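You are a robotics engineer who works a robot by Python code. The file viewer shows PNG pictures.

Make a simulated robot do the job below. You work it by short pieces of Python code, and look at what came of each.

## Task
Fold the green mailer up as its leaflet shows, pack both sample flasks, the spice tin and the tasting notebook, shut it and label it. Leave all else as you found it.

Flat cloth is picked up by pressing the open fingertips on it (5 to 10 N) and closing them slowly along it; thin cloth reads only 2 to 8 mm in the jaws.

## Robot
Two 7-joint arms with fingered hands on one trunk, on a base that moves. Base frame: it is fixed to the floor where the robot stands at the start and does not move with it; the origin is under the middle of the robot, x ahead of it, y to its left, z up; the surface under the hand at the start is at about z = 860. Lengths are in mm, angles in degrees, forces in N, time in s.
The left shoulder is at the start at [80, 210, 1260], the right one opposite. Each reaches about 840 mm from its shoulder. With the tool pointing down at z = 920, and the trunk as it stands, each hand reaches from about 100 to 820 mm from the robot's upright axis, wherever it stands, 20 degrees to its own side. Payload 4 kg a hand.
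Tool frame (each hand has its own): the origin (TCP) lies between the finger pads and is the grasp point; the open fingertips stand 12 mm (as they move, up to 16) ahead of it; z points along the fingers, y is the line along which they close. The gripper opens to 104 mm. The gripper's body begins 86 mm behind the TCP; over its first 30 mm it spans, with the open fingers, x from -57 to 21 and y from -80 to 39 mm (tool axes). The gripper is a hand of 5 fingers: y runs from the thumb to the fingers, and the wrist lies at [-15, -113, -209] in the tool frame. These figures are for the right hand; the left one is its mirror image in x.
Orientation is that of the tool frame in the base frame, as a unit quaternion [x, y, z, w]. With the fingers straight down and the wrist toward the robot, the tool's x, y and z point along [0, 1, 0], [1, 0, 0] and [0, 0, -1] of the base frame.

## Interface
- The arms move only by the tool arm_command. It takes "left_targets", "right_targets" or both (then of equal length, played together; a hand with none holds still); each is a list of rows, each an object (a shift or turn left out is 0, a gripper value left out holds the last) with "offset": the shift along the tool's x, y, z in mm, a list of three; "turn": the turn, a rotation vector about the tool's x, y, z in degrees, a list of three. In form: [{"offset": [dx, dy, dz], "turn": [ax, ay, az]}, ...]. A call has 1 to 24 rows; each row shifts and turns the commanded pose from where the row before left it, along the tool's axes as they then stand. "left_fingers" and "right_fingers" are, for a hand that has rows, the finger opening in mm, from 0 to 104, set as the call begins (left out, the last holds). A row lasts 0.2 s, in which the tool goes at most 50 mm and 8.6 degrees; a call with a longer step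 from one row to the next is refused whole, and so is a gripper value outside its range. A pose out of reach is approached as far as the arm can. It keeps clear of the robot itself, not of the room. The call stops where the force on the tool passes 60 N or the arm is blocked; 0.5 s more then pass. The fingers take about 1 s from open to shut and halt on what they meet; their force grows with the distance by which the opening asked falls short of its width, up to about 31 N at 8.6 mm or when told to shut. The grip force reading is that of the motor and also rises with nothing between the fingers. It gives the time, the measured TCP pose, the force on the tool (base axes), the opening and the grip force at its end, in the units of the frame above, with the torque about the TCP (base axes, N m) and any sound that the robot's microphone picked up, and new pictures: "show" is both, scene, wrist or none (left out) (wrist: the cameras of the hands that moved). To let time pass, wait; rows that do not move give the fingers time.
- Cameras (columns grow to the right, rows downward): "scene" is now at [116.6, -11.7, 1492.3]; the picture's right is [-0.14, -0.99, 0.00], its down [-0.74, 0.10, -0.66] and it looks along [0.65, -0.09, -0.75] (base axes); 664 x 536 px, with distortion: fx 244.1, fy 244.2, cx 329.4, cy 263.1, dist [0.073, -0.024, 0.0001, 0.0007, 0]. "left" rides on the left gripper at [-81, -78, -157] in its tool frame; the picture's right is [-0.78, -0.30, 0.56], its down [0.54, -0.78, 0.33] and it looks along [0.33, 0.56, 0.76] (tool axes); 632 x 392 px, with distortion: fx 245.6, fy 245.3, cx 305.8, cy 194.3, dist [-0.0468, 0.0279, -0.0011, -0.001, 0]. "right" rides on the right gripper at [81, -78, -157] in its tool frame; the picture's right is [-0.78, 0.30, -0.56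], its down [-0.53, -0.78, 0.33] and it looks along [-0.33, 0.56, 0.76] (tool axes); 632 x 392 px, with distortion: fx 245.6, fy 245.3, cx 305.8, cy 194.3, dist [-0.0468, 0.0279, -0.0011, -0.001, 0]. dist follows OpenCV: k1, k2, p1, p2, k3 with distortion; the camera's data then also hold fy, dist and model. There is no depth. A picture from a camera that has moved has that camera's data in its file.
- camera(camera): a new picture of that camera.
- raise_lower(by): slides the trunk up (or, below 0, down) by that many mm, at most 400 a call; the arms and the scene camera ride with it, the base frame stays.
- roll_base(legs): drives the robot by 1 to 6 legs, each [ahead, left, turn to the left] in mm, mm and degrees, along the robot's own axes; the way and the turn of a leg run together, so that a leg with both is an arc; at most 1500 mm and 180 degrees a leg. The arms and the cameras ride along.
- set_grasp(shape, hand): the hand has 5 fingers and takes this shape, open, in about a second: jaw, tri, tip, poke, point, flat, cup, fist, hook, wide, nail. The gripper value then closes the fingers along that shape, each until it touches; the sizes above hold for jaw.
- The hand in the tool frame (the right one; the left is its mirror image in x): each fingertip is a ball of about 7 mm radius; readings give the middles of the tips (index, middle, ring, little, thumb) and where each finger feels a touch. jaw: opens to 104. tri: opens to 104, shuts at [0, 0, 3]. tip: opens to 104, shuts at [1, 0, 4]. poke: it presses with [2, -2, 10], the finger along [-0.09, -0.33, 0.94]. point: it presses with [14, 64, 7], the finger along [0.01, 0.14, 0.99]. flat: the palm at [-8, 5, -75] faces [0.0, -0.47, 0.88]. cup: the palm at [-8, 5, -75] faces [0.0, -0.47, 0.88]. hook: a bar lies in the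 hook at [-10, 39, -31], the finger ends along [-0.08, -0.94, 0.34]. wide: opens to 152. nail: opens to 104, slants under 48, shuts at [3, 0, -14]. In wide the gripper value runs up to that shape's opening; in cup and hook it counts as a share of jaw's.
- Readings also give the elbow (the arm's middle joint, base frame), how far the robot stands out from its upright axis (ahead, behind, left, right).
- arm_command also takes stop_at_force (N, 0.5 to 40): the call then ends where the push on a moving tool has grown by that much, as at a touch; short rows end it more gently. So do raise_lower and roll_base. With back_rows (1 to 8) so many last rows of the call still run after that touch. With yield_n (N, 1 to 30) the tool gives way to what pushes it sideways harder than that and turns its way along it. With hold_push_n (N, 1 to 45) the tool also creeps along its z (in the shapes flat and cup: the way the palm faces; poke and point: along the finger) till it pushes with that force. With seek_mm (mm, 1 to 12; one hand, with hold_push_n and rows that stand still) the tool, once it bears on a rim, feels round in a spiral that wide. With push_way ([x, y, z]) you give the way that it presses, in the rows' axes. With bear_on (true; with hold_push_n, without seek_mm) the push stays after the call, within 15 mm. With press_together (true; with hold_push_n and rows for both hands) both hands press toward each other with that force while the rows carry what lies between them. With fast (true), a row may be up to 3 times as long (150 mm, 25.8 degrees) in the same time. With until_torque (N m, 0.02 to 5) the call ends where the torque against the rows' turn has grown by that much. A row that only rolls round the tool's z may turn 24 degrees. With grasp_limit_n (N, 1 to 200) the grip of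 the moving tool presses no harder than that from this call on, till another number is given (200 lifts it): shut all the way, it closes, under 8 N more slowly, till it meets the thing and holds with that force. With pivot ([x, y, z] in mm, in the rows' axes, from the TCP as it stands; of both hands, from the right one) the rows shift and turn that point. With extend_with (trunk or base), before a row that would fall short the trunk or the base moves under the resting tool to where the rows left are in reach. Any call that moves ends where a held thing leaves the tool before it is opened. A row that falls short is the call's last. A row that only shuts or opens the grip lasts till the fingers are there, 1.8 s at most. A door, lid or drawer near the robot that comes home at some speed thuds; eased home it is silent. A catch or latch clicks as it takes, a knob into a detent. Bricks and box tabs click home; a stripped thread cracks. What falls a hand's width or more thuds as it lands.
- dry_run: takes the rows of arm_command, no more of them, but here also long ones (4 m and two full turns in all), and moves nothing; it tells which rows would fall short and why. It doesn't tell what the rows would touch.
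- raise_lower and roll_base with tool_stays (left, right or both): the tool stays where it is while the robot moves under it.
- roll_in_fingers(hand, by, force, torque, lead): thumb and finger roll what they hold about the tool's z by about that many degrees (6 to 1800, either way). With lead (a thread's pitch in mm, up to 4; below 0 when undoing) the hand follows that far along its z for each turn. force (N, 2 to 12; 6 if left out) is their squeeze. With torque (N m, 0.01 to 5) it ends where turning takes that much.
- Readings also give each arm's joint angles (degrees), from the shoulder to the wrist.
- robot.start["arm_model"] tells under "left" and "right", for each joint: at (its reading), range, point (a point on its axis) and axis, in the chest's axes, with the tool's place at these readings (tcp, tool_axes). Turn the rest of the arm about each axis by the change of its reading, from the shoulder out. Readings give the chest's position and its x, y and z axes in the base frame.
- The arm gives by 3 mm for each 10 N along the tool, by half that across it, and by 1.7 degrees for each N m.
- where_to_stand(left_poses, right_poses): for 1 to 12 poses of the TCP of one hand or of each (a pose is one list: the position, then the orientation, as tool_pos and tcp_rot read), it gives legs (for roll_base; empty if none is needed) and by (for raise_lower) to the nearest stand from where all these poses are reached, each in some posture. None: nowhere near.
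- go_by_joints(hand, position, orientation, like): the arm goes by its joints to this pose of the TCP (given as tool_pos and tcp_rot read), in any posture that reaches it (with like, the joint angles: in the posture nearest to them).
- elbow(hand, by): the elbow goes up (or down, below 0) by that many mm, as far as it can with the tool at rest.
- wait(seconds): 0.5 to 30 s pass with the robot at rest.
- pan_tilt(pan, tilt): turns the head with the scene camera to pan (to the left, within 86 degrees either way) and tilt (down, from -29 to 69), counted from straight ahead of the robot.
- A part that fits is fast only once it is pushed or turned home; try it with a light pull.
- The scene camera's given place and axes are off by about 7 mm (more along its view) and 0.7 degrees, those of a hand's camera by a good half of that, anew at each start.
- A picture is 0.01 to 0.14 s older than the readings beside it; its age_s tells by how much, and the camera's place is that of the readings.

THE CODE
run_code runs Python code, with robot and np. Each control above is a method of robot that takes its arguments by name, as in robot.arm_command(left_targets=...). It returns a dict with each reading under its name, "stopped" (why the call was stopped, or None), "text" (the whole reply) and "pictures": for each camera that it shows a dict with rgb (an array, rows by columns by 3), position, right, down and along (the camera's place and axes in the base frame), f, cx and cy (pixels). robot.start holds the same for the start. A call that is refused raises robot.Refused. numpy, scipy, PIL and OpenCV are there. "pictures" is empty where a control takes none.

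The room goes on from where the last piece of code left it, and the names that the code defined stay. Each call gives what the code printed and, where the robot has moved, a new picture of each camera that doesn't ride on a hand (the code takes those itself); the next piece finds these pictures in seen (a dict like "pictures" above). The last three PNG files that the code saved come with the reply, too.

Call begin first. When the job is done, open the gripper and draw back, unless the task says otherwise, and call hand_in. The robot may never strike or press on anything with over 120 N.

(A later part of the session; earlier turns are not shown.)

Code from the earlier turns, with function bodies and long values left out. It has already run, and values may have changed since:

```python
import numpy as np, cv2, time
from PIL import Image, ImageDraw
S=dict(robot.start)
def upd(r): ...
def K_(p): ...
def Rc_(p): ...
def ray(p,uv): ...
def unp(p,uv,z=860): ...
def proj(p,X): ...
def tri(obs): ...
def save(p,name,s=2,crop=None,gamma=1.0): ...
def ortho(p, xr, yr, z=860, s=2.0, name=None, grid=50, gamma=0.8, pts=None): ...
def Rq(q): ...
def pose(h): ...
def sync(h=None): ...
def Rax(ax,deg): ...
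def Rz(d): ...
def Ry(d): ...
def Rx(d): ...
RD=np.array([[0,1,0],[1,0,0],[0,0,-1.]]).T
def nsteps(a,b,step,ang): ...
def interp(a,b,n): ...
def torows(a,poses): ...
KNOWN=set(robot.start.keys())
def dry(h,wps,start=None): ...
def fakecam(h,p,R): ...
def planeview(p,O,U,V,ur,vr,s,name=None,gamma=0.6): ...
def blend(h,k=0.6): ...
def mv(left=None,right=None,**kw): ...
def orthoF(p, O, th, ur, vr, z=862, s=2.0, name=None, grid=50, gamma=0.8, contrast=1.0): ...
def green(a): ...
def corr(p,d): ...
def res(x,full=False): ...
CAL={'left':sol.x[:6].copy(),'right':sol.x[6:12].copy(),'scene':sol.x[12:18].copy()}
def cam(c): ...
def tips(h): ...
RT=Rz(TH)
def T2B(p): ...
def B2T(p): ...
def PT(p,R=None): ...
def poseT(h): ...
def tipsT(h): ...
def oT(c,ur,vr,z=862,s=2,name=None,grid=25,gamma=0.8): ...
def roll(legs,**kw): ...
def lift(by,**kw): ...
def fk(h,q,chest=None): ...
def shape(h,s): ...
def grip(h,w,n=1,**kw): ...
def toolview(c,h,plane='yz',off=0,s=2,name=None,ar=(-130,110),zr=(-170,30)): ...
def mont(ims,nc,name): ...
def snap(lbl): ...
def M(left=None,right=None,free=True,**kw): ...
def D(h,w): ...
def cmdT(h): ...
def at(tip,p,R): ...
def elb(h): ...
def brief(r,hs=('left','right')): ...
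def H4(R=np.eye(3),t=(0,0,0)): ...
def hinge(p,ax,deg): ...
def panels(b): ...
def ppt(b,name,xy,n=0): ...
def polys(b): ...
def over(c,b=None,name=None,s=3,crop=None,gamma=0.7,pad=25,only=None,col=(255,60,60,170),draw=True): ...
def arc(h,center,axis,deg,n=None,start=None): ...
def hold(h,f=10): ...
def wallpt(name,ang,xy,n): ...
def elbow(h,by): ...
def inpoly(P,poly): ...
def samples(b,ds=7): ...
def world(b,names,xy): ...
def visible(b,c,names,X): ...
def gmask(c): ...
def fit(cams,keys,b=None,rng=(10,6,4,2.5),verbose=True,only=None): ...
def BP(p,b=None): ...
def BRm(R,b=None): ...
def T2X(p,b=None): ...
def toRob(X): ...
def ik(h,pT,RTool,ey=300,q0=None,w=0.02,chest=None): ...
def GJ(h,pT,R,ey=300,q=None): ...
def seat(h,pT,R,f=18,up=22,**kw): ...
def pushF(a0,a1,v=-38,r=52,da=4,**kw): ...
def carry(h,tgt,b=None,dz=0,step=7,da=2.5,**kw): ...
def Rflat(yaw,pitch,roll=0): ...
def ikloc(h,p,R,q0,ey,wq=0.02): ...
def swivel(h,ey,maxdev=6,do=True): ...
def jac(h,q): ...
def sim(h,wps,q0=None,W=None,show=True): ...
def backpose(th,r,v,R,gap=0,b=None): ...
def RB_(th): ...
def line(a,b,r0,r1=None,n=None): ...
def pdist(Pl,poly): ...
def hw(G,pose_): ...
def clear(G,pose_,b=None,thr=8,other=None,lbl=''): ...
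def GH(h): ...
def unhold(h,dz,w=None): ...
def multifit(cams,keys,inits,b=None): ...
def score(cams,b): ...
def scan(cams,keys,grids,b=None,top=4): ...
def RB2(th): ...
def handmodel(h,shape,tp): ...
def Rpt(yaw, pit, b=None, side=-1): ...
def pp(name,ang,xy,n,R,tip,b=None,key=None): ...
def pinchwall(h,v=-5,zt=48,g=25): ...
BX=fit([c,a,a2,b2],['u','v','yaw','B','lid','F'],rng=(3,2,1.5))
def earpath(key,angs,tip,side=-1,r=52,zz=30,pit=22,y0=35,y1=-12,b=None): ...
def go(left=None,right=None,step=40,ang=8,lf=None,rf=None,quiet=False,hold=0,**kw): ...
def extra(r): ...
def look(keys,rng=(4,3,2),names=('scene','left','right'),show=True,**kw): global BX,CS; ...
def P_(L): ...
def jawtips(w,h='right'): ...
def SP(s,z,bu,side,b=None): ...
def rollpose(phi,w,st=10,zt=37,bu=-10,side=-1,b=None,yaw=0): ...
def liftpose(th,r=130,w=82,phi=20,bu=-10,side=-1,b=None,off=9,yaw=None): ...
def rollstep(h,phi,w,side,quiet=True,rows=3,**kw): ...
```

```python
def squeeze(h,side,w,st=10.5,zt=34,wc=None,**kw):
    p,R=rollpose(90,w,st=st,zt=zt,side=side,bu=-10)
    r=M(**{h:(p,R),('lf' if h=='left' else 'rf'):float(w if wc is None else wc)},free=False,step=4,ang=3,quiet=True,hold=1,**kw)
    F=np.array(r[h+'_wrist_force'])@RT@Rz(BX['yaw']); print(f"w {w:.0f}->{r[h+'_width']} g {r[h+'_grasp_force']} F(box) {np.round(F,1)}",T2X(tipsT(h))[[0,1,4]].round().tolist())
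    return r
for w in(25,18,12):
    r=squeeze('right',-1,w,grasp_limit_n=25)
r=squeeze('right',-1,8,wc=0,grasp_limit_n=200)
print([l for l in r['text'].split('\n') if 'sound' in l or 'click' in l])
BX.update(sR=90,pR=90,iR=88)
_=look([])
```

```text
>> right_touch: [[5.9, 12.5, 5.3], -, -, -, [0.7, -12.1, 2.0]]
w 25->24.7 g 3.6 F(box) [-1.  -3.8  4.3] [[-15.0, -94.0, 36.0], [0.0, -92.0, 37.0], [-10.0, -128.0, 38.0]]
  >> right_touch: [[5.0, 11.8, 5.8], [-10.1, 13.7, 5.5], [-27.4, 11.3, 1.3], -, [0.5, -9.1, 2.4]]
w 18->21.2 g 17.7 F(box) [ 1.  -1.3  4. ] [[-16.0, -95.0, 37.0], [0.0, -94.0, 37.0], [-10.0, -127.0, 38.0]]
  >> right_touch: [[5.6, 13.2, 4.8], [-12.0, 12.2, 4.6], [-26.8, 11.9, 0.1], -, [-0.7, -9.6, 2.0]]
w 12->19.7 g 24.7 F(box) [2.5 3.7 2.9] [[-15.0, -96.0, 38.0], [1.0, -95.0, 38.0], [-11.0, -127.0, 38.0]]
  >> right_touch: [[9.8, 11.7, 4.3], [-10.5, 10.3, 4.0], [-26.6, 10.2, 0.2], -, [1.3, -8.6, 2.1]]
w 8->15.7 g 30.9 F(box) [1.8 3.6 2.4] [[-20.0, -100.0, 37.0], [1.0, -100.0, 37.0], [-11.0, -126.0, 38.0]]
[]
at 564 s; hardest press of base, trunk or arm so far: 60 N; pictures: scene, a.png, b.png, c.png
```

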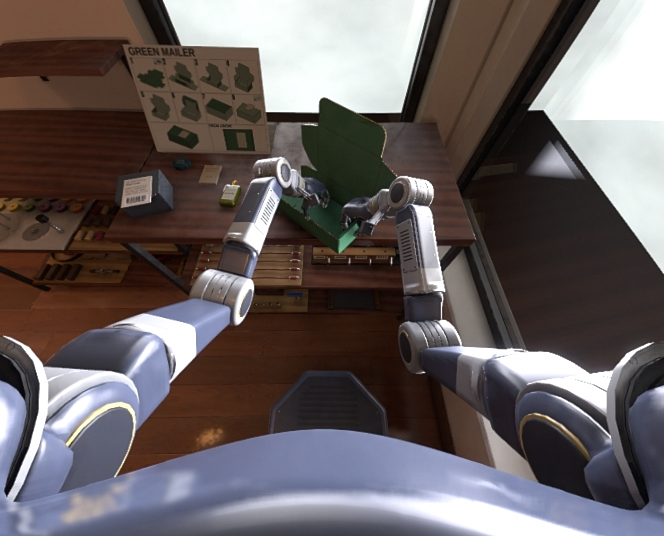

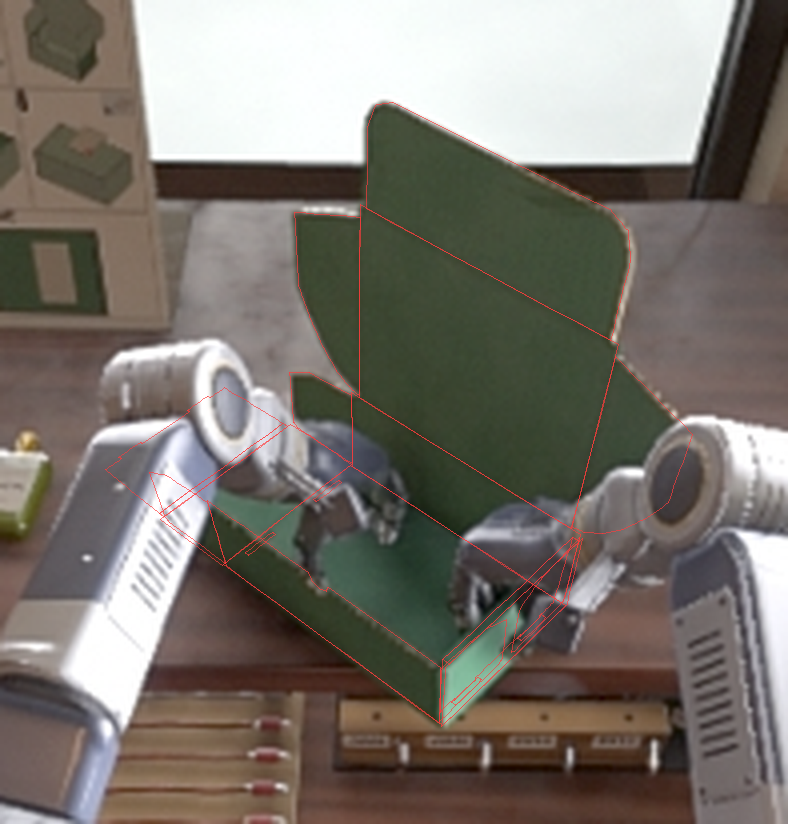

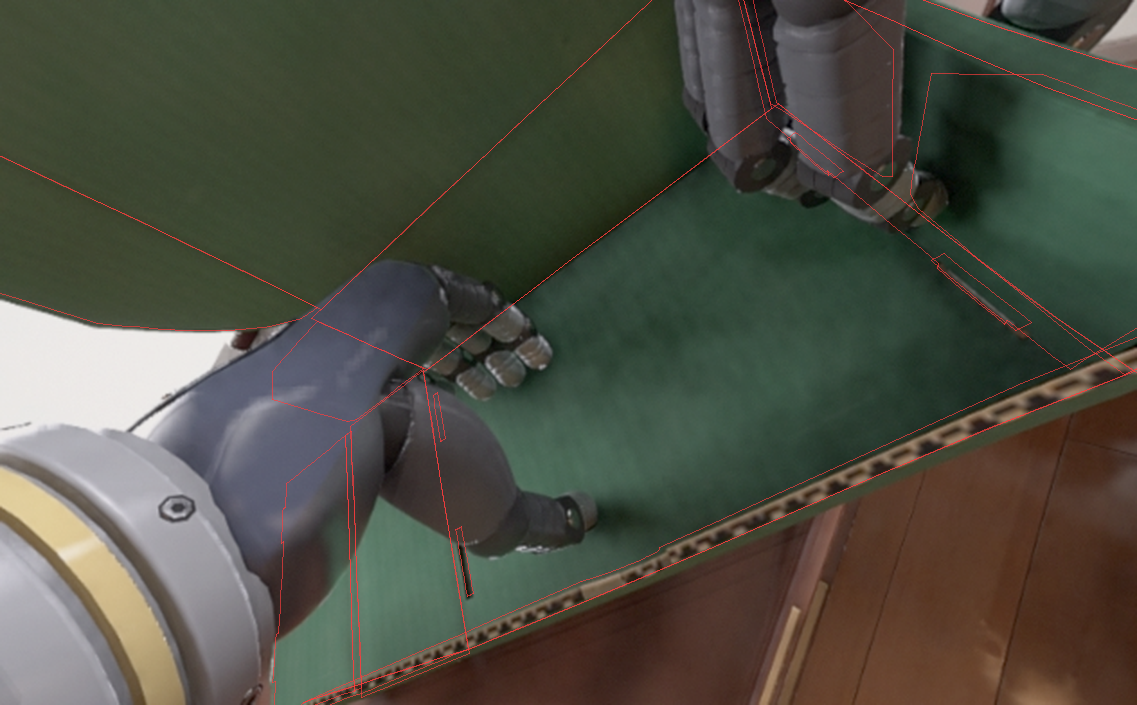

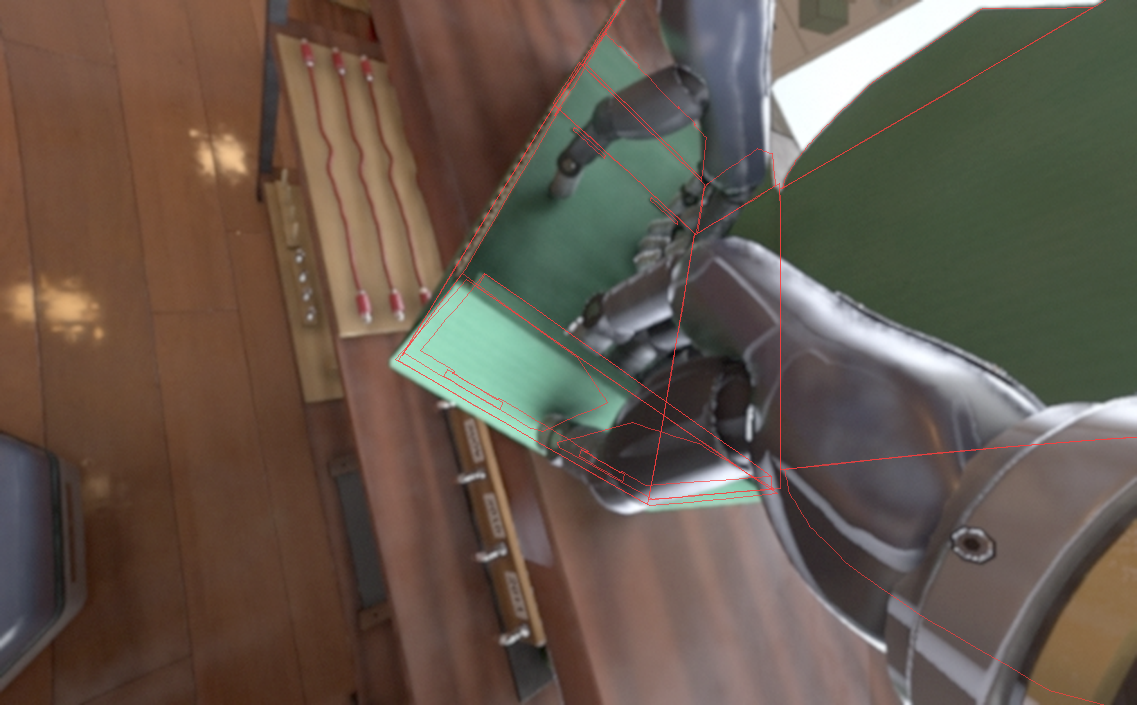

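```python
print(r['text'])
save(CS[1],'a.png',7,(470,60,632,230),0.5)
save(CS[2],'b.png',6,(200,130,440,300),0.9)
```

```text
time_s: 563.3
left_tool_pos: [569.1, -63.3, 875.2]
left_tcp_rot: [0.944, 0.329, 0.001, 0.002]
left_wrist_force: [1.1, 0.2, 17.2]
left_still pressing with: 16
left_torque: [0.23, 0.25, -0.01]
left_width: 62.5
left_grasp_force: 0.1
left_shape: jaw
left_fingertips: [[-6.2, 36.9, 3.9], [11.6, 37.6, 5.1], [27.6, 36.6, 0.6], [42.7, 39.1, -11.9], [-1.5, -37.3, 4.6]]
left_touch: [-, [9.0, 36.0, 12.6], -, -, [-3.4, -43.1, 11.7]]
left_joint angles: [-3.8, 46.5, -11.7, 49.3, 27.2, -62.4, -31.9]
left_elbow: [236.9, 157.6, 1039.1]
right_tool_pos: [445.3, -155.3, 900.2]
right_tcp_rot: [0.44, 0.898, 0.002, 0.004]
right_wrist_force: [4.0, 0.8, 2.4]
right_torque: [0.1, -0.13, -0.09]
right_width: 15.7
right_grasp_force: 30.9
right_shape: jaw
right_fingertips: [[10.1, 14.3, 3.7], [-10.7, 15.0, 3.3], [-26.8, 14.9, -0.6], [-41.6, 13.5, -12.4], [0.7, -11.7, 1.7]]
right_touch: [[9.8, 11.7, 4.3], [-10.5, 10.3, 4.0], [-26.6, 10.2, 0.2], -, [1.3, -8.6, 2.1]]
right_joint angles: [-8.3, 29.5, 2.6, 80.6, 23.3, -81.7, -40.7]
right_elbow: [89.3, -209.4, 988.9]
right joints allow a turn about the tool's z of: [180.0, -100.0]
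trunk travel left (down, up): [-633.0, 207.0]
robot x, y, heading: [-79.1, 14.4, -10.7]
stands out: [724.0, 270.0, 279.0, 283.0]
chest position: [-77.5, 15.2, 1260.2]
chest axes: [[0.9819, -0.1892, -0.0015], [0.1892, 0.9819, 0.0], [0.0015, -0.0003, 1.0]]
head pan, tilt: [0.0, 60.1]
hardest press of base, trunk or arm so far: 60 N
stops so far: 1
at 564 s; hardest press of base, trunk or arm so far: 60 N; pictures: a.png, b.png
```

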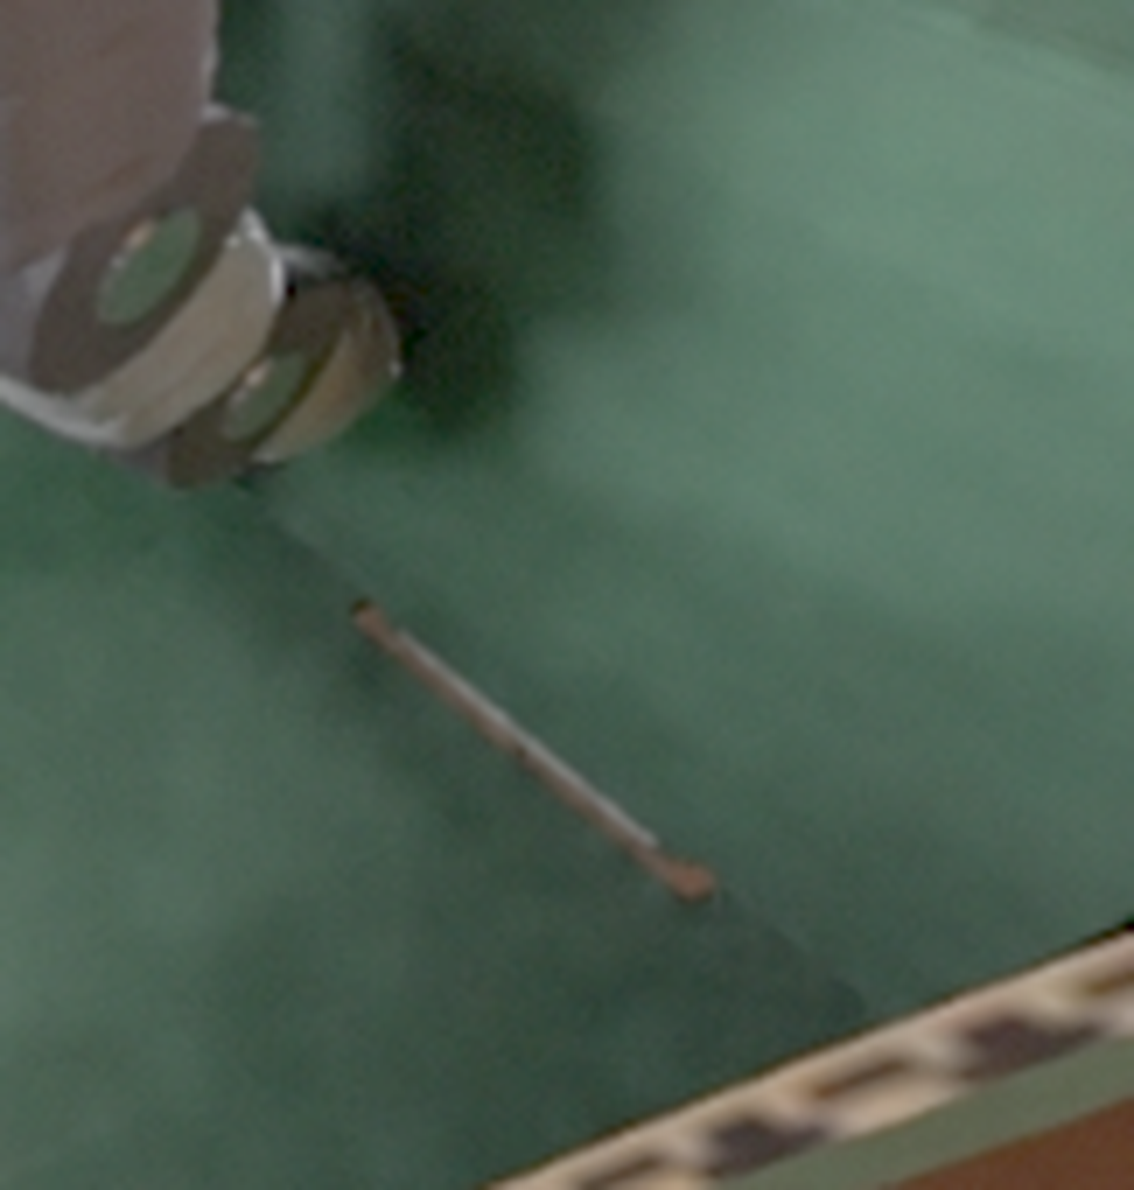

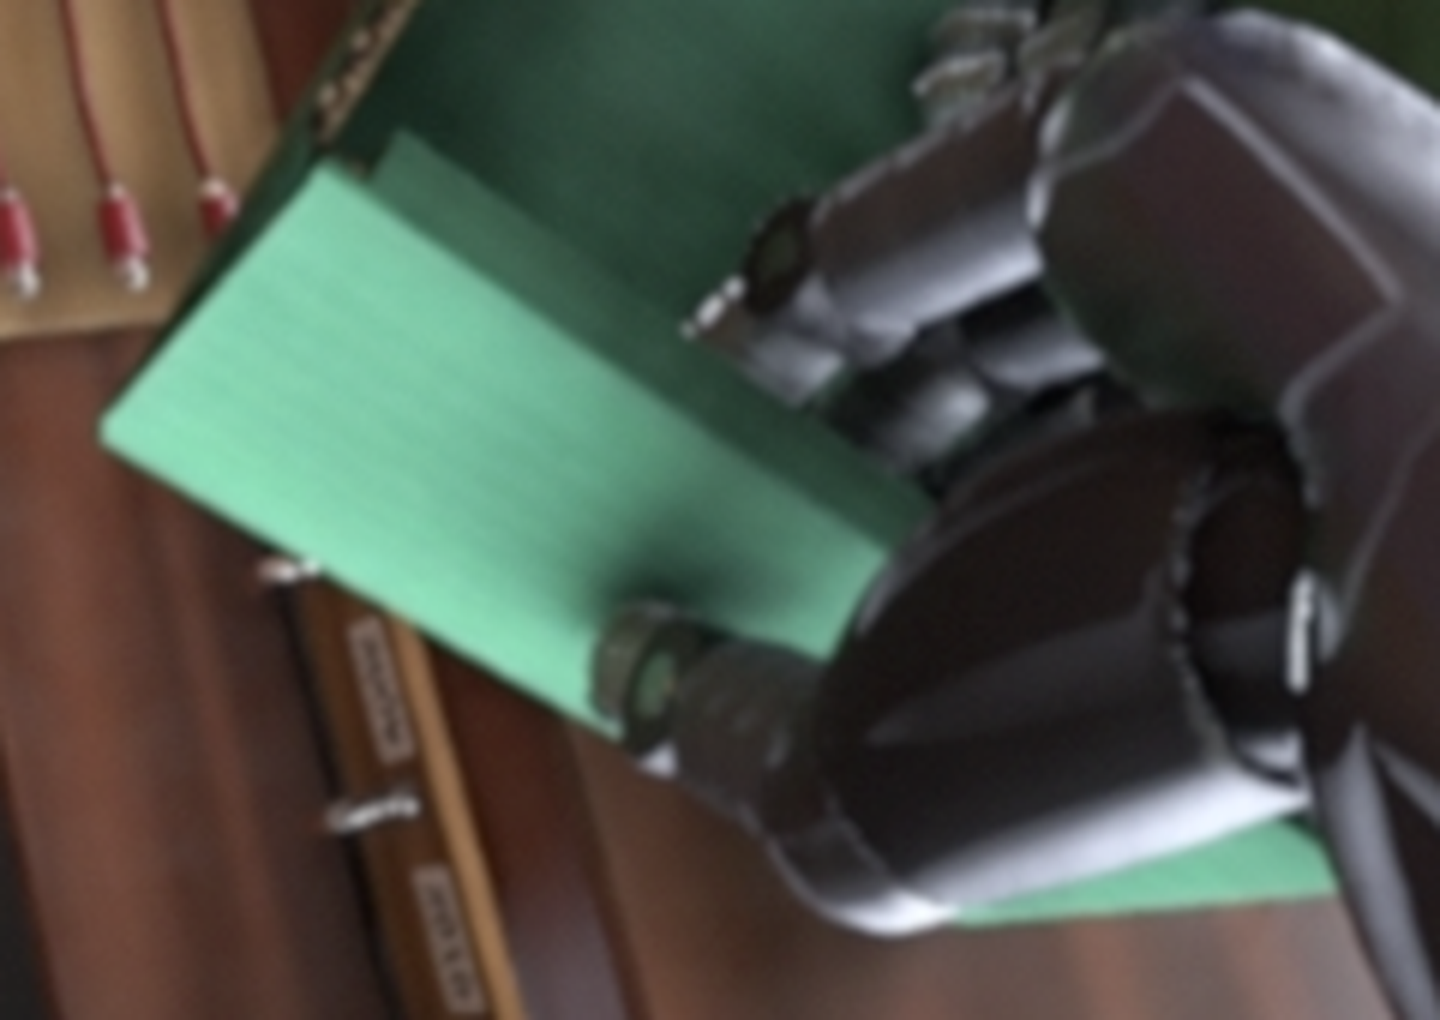

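```python
r=upd(robot.wait(seconds=1)); extra(r); brief(r); print(T2X(tipsT('right')))
print([k for k in r.keys() if k not in KNOWN])
```

```text
>> right_touch: [[8.4, 6.4, 2.6], [-11.0, 6.5, 2.3], [-28.4, 5.9, -0.5], -, [0.5, -3.6, 0.7]]
t=564.8 
 L T=[-20.6 252.  874.9] F=[ 1.06  0.79 15.85] M=[0.25 0.3  0.04] w=60.8 g=0.1 el=[ 282.  201. 1040.] 
 R T=[-125.9  135.7  899. ] F=[-1.42 -1.38  1.73] M=[ 0.01 -0.02  0.03] w=10.0 g=31.4 el=[ 207. -189.  989.]
[[ -16.83 -106.66   35.94]
 [   2.56 -106.68   37.41]
 [  19.35 -106.78   40.47]
 [  32.82 -104.97   50.81]
 [ -10.16 -125.06   38.42]]
['left_mean force', 'left_still pressing with', 'left_touch', 'right_mean force', 'right_touch', 'hardest press of base, trunk or arm so far', 'stops so far']
at 565 s; hardest press of base, trunk or arm so far: 60 N; pictures: scene
```

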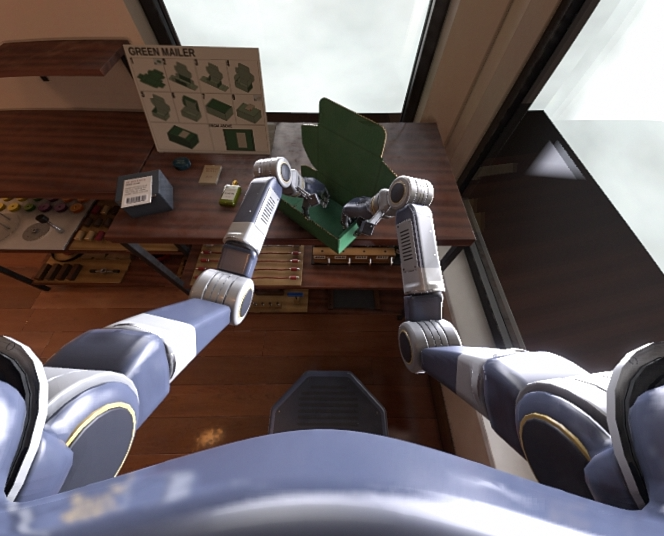

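```python
def cam(c):
    r=robot.camera(camera=c); 
    if r['text'].strip()!='taken':
        t=[l for l in r['text'].split('\n') if l.strip()!='taken' and not l.startswith('hardest') and not l.startswith('stops so far')]
        if t: print('  cam>>',t)
    p=r['pictures'][c]; q=corr(p,CAL[c]); q['raw']={k:v for k,v in p.items() if k!='rgb'}; q['name']=c; return q
r=grip('right',45,n=2); brief(r,['right'])
p,R=cmdT('right'); M(right=(p+[0,0,65],None),step=15)
BX.update(sR=90,pR=90,iR=90)
_=look([]); save(CS[1],'b.png',5,(400,40,632,230),0.5)
```

```text
t=566.4 
 R T=[-125.8  136.8  898.1] F=[-0.31 -0.37  0.62] M=[ 0.02  0.01 -0.03] w=44.0 g=0.0 el=[ 207. -189.  989.]
t=567.9 
 R T=[-127.   138.3  961.7] F=[-0.62 -1.03 -0.2 ] M=[-0.01 -0.01  0.  ] w=44.0 g=0.0 el=[ 232. -188. 1002.]
at 568 s; hardest press of base, trunk or arm so far: 60 N; pictures: scene, a.png, c.png, b.png
```

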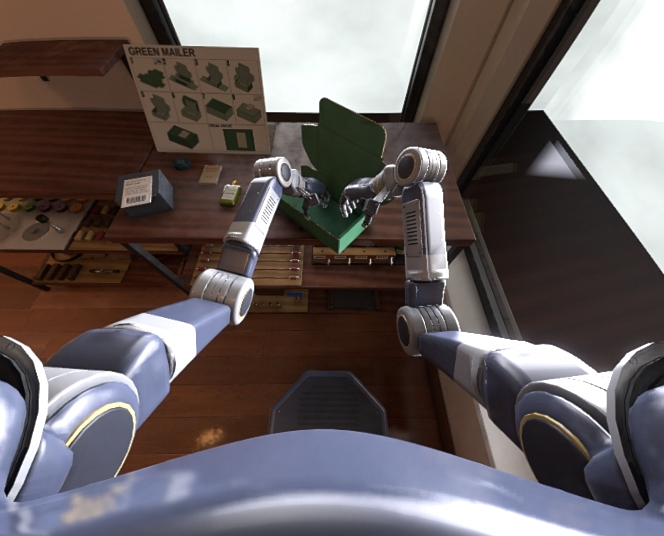

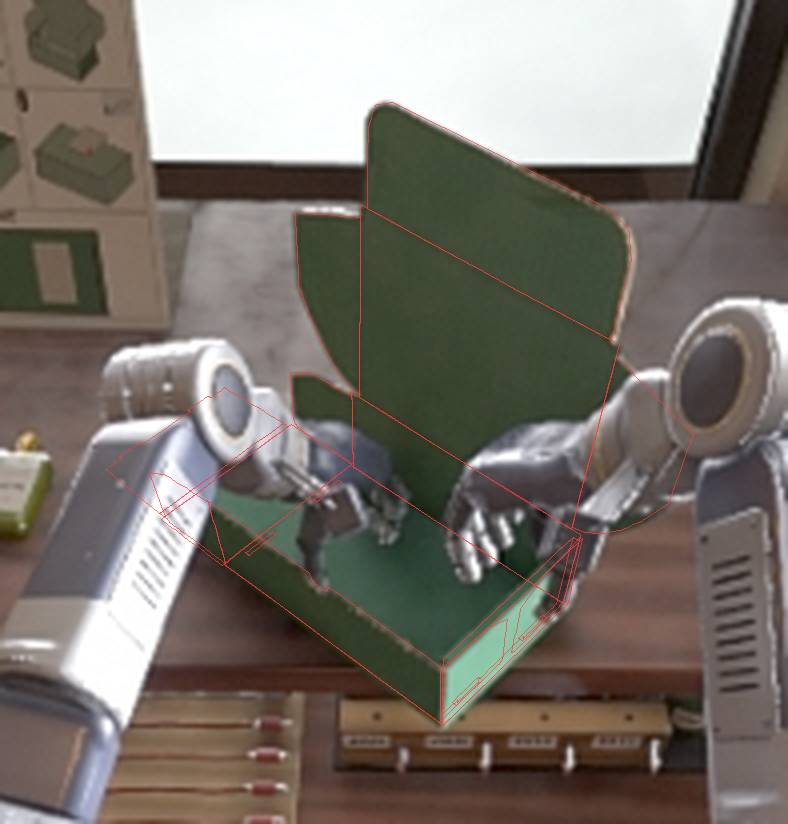

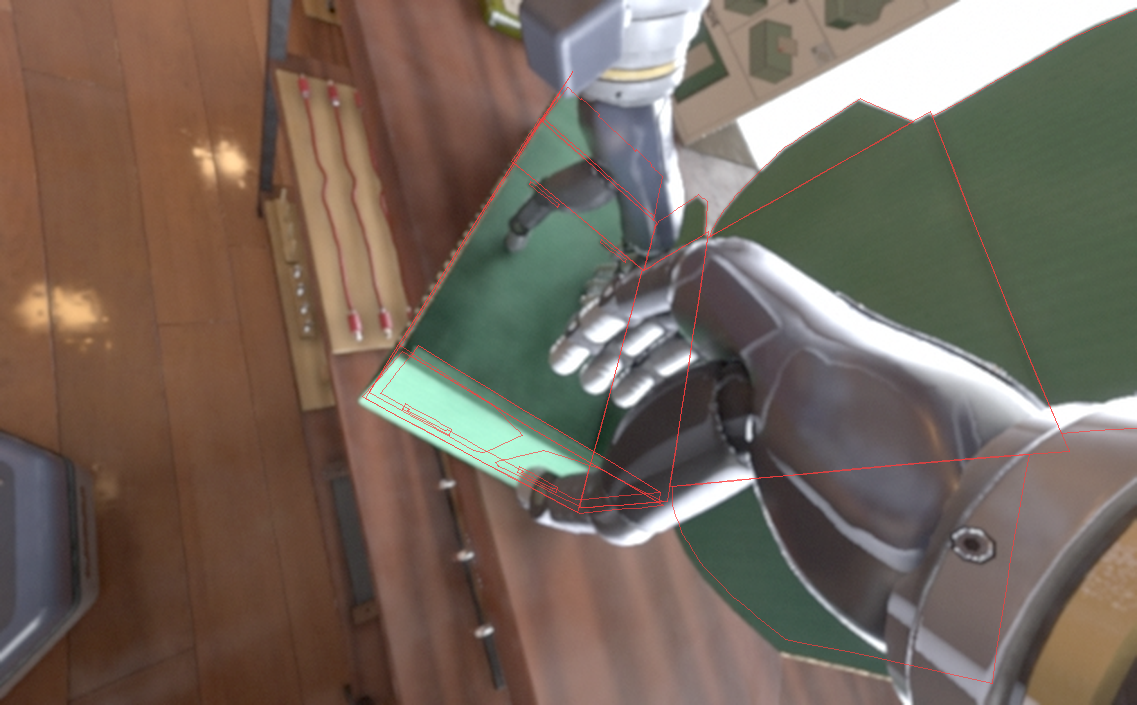

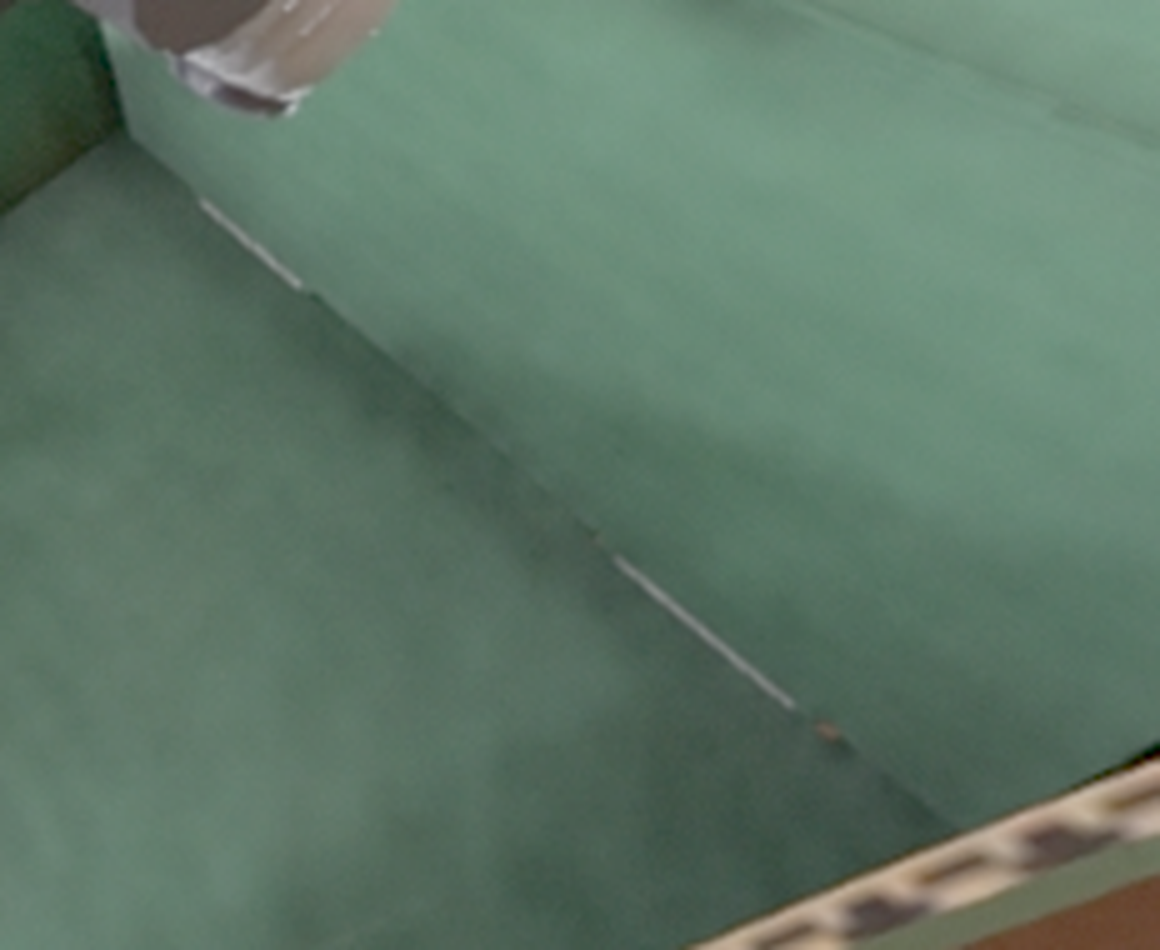

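```python
import inspect
print(BX)
c=cam('scene'); save(c,'s.png') if False else None
```

```text
{'u': -42.0, 'v': 217.9, 'yaw': -41.3, 'z': 0, 'pitch': 0, 'roll': 0, 'F': 87.4, 'B': 87.7, 'eFL': 0, 'eFR': 88.7, 'eBL': 0, 'eBR': 87.8, 'sL': 0, 'sR': 90, 'pL': 0, 'pR': 90, 'iL': 0, 'iR': 90, 'lid': -1.3, 'dL': 0, 'dR': 0, 'tuck': 0}
at 568 s; hardest press of base, trunk or arm so far: 60 N; pictures: none, as the robot has not moved
```

```python
CS=look([])
```

```text
at 568 s; hardest press of base, trunk or arm so far: 60 N; pictures: a.png, b.png, c.png
```

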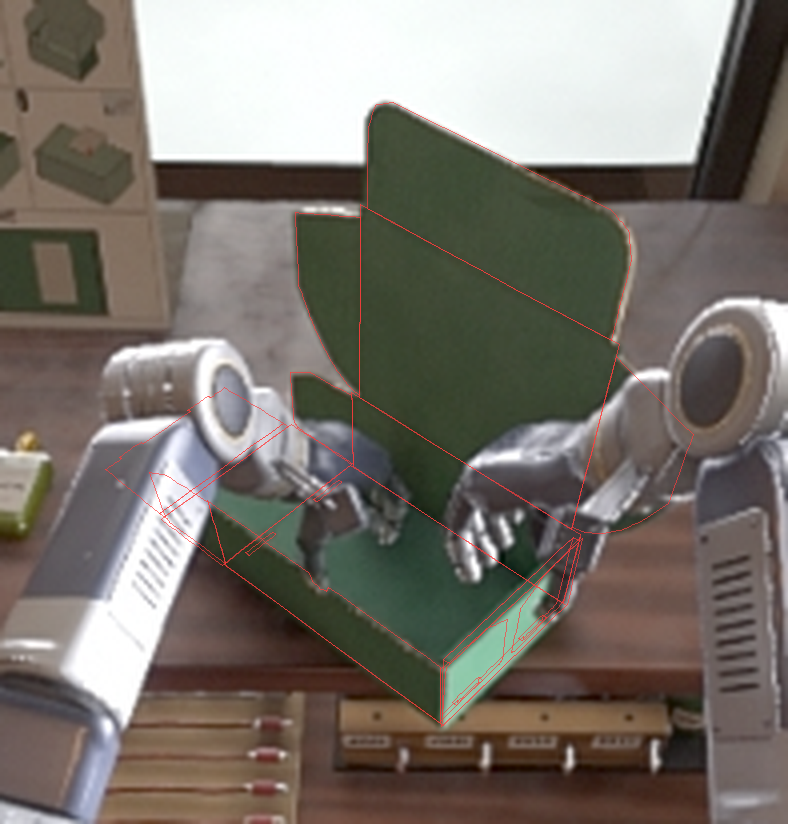

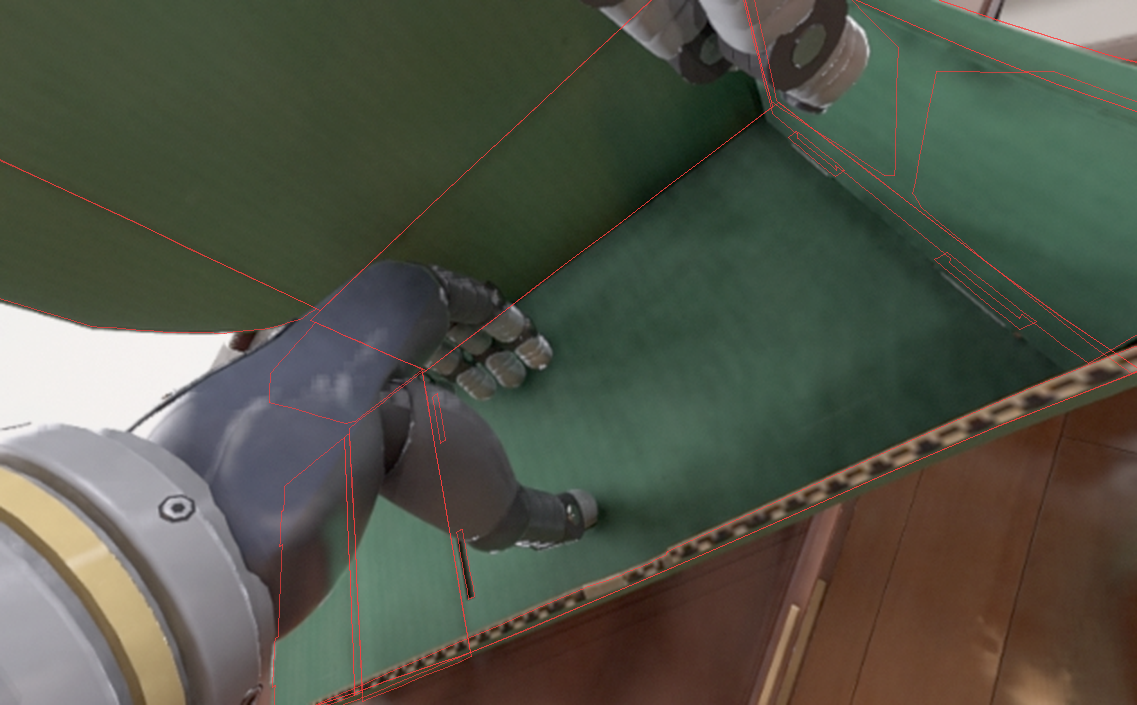

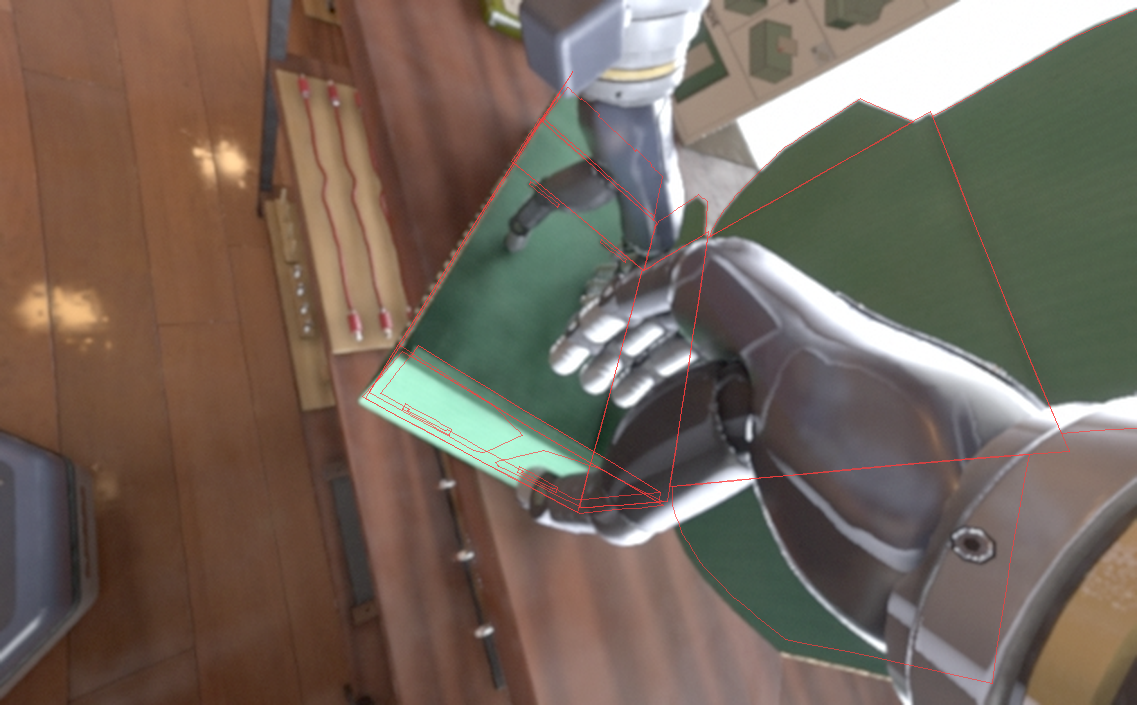

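```python
c=CS[1]
im=c['rgb'][40:230,400:632]
a=(255*(im/255.)**0.6).astype(np.uint8)
Image.fromarray(a).resize((232*5,190*5),Image.LANCZOS).save('a.png')
print(S['left_joint angles'],S['right_joint angles'])
brief(S)
```

```text
[-3.8, 46.5, -11.7, 49.3, 27.2, -62.5, -32.0] [-8.0, 35.4, 2.1, 85.3, 22.8, -91.8, -36.2]
t=567.9 
 L T=[-21.2 251.6 875.1] F=[ 1.05  0.55 16.04] M=[ 0.31  0.36 -0.07] w=60.8 g=0.0 el=[ 285.  199. 1039.] 
 R T=[-127.   138.3  961.7] F=[-0.31 -0.37  0.62] M=[-0.01 -0.01  0.  ] w=44.0 g=0.0 el=[ 232. -188. 1002.]
at 568 s; hardest press of base, trunk or arm so far: 60 N; pictures: a.png
```

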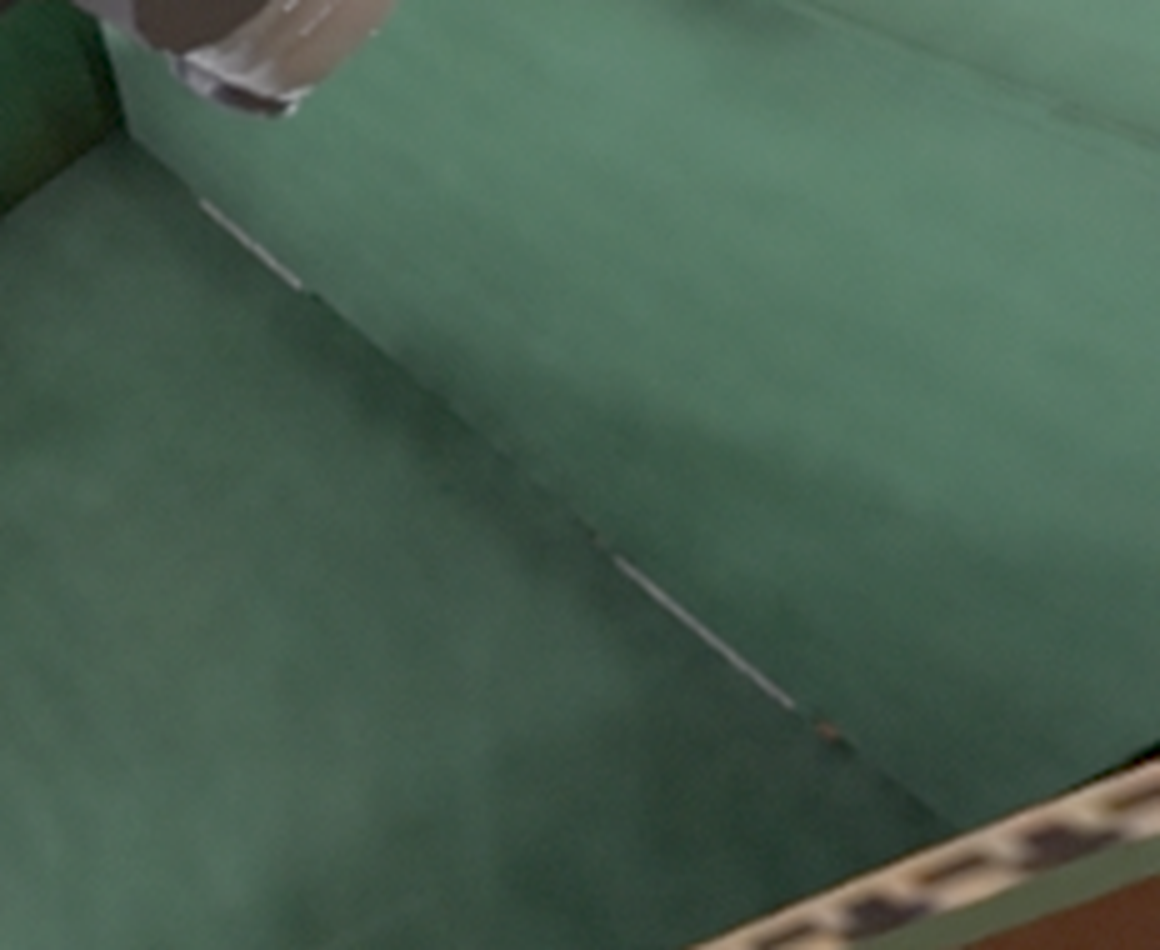

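```python
p,R=cmdT('right')
wp=[(p+[-15,-15,50],R),([-190,0,1040],Rz(30)@RD)]
sim('right',wp)
M(right=wp)
unhold('left',108,36)
Rg=BRm(RD)
W=[(BP([-73.5,-5,108]),Rg),(BP([-73.5,-5,48]),Rg)]
for y in (-20,0,20,35,48):
    bb=dict(u=-43,v=205,yaw=y); W.append((BP([-73.5,-5,48],bb),BRm(RD,bb)))
sim('left',W)
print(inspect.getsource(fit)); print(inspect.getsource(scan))
CS=look(['u','v','yaw','F','B','lid'])
```

```text
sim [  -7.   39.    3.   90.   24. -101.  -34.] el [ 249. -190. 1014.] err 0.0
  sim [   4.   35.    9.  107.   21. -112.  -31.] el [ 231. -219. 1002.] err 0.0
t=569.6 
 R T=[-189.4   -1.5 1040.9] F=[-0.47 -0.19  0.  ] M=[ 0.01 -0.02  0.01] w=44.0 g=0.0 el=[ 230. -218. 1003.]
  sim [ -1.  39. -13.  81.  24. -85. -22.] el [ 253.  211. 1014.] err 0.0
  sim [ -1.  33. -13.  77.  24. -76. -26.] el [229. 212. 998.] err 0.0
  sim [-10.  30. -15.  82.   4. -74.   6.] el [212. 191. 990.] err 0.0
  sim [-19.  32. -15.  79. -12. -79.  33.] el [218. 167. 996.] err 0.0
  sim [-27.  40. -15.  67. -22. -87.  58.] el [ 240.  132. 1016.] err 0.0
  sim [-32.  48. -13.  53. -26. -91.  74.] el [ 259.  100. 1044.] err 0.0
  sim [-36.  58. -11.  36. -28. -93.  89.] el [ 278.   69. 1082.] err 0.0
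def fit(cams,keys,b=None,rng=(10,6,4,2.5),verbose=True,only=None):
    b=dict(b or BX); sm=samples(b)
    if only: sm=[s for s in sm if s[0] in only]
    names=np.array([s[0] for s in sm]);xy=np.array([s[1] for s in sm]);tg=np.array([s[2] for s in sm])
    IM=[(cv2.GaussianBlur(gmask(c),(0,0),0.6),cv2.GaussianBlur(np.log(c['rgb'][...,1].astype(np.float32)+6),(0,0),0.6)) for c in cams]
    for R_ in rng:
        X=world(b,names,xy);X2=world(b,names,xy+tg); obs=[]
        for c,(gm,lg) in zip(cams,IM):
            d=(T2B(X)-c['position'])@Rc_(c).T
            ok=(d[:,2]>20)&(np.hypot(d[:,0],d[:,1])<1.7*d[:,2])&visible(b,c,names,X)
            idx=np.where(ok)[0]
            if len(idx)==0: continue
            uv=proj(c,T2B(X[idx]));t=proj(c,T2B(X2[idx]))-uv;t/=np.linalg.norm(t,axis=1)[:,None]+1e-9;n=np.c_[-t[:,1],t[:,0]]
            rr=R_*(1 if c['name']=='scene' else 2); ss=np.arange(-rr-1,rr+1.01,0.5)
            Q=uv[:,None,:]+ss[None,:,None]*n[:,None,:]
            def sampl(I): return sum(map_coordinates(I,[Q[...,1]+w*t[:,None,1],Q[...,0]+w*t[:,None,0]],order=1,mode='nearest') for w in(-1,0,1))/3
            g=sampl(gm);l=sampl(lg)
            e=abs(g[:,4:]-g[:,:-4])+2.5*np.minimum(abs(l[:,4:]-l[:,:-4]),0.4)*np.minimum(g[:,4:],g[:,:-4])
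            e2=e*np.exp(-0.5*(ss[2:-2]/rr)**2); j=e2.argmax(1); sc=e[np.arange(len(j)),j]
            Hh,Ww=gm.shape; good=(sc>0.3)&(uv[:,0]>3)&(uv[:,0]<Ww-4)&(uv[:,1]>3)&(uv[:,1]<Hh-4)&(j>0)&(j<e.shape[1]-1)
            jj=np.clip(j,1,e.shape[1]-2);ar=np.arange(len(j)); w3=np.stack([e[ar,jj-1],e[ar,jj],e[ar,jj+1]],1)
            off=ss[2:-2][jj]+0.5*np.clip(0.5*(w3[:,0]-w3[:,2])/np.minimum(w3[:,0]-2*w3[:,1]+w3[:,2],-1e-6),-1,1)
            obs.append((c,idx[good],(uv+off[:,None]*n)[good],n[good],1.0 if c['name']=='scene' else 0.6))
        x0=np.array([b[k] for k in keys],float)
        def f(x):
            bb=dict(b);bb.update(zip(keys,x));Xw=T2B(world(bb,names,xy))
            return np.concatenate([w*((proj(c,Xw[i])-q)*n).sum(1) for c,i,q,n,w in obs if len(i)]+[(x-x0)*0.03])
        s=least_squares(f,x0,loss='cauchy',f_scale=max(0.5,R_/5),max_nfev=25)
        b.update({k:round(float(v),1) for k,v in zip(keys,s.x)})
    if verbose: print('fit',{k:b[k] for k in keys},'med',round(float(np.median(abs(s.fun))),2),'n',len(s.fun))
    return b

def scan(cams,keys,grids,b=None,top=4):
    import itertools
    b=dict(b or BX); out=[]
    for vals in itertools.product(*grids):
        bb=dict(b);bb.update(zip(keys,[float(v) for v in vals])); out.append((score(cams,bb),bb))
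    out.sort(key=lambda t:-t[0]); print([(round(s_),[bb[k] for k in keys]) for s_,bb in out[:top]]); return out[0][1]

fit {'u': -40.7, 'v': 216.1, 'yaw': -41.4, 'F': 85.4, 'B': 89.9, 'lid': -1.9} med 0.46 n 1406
at 571 s; hardest press of base, trunk or arm so far: 60 N; pictures: scene, a.png, b.png, c.png
```

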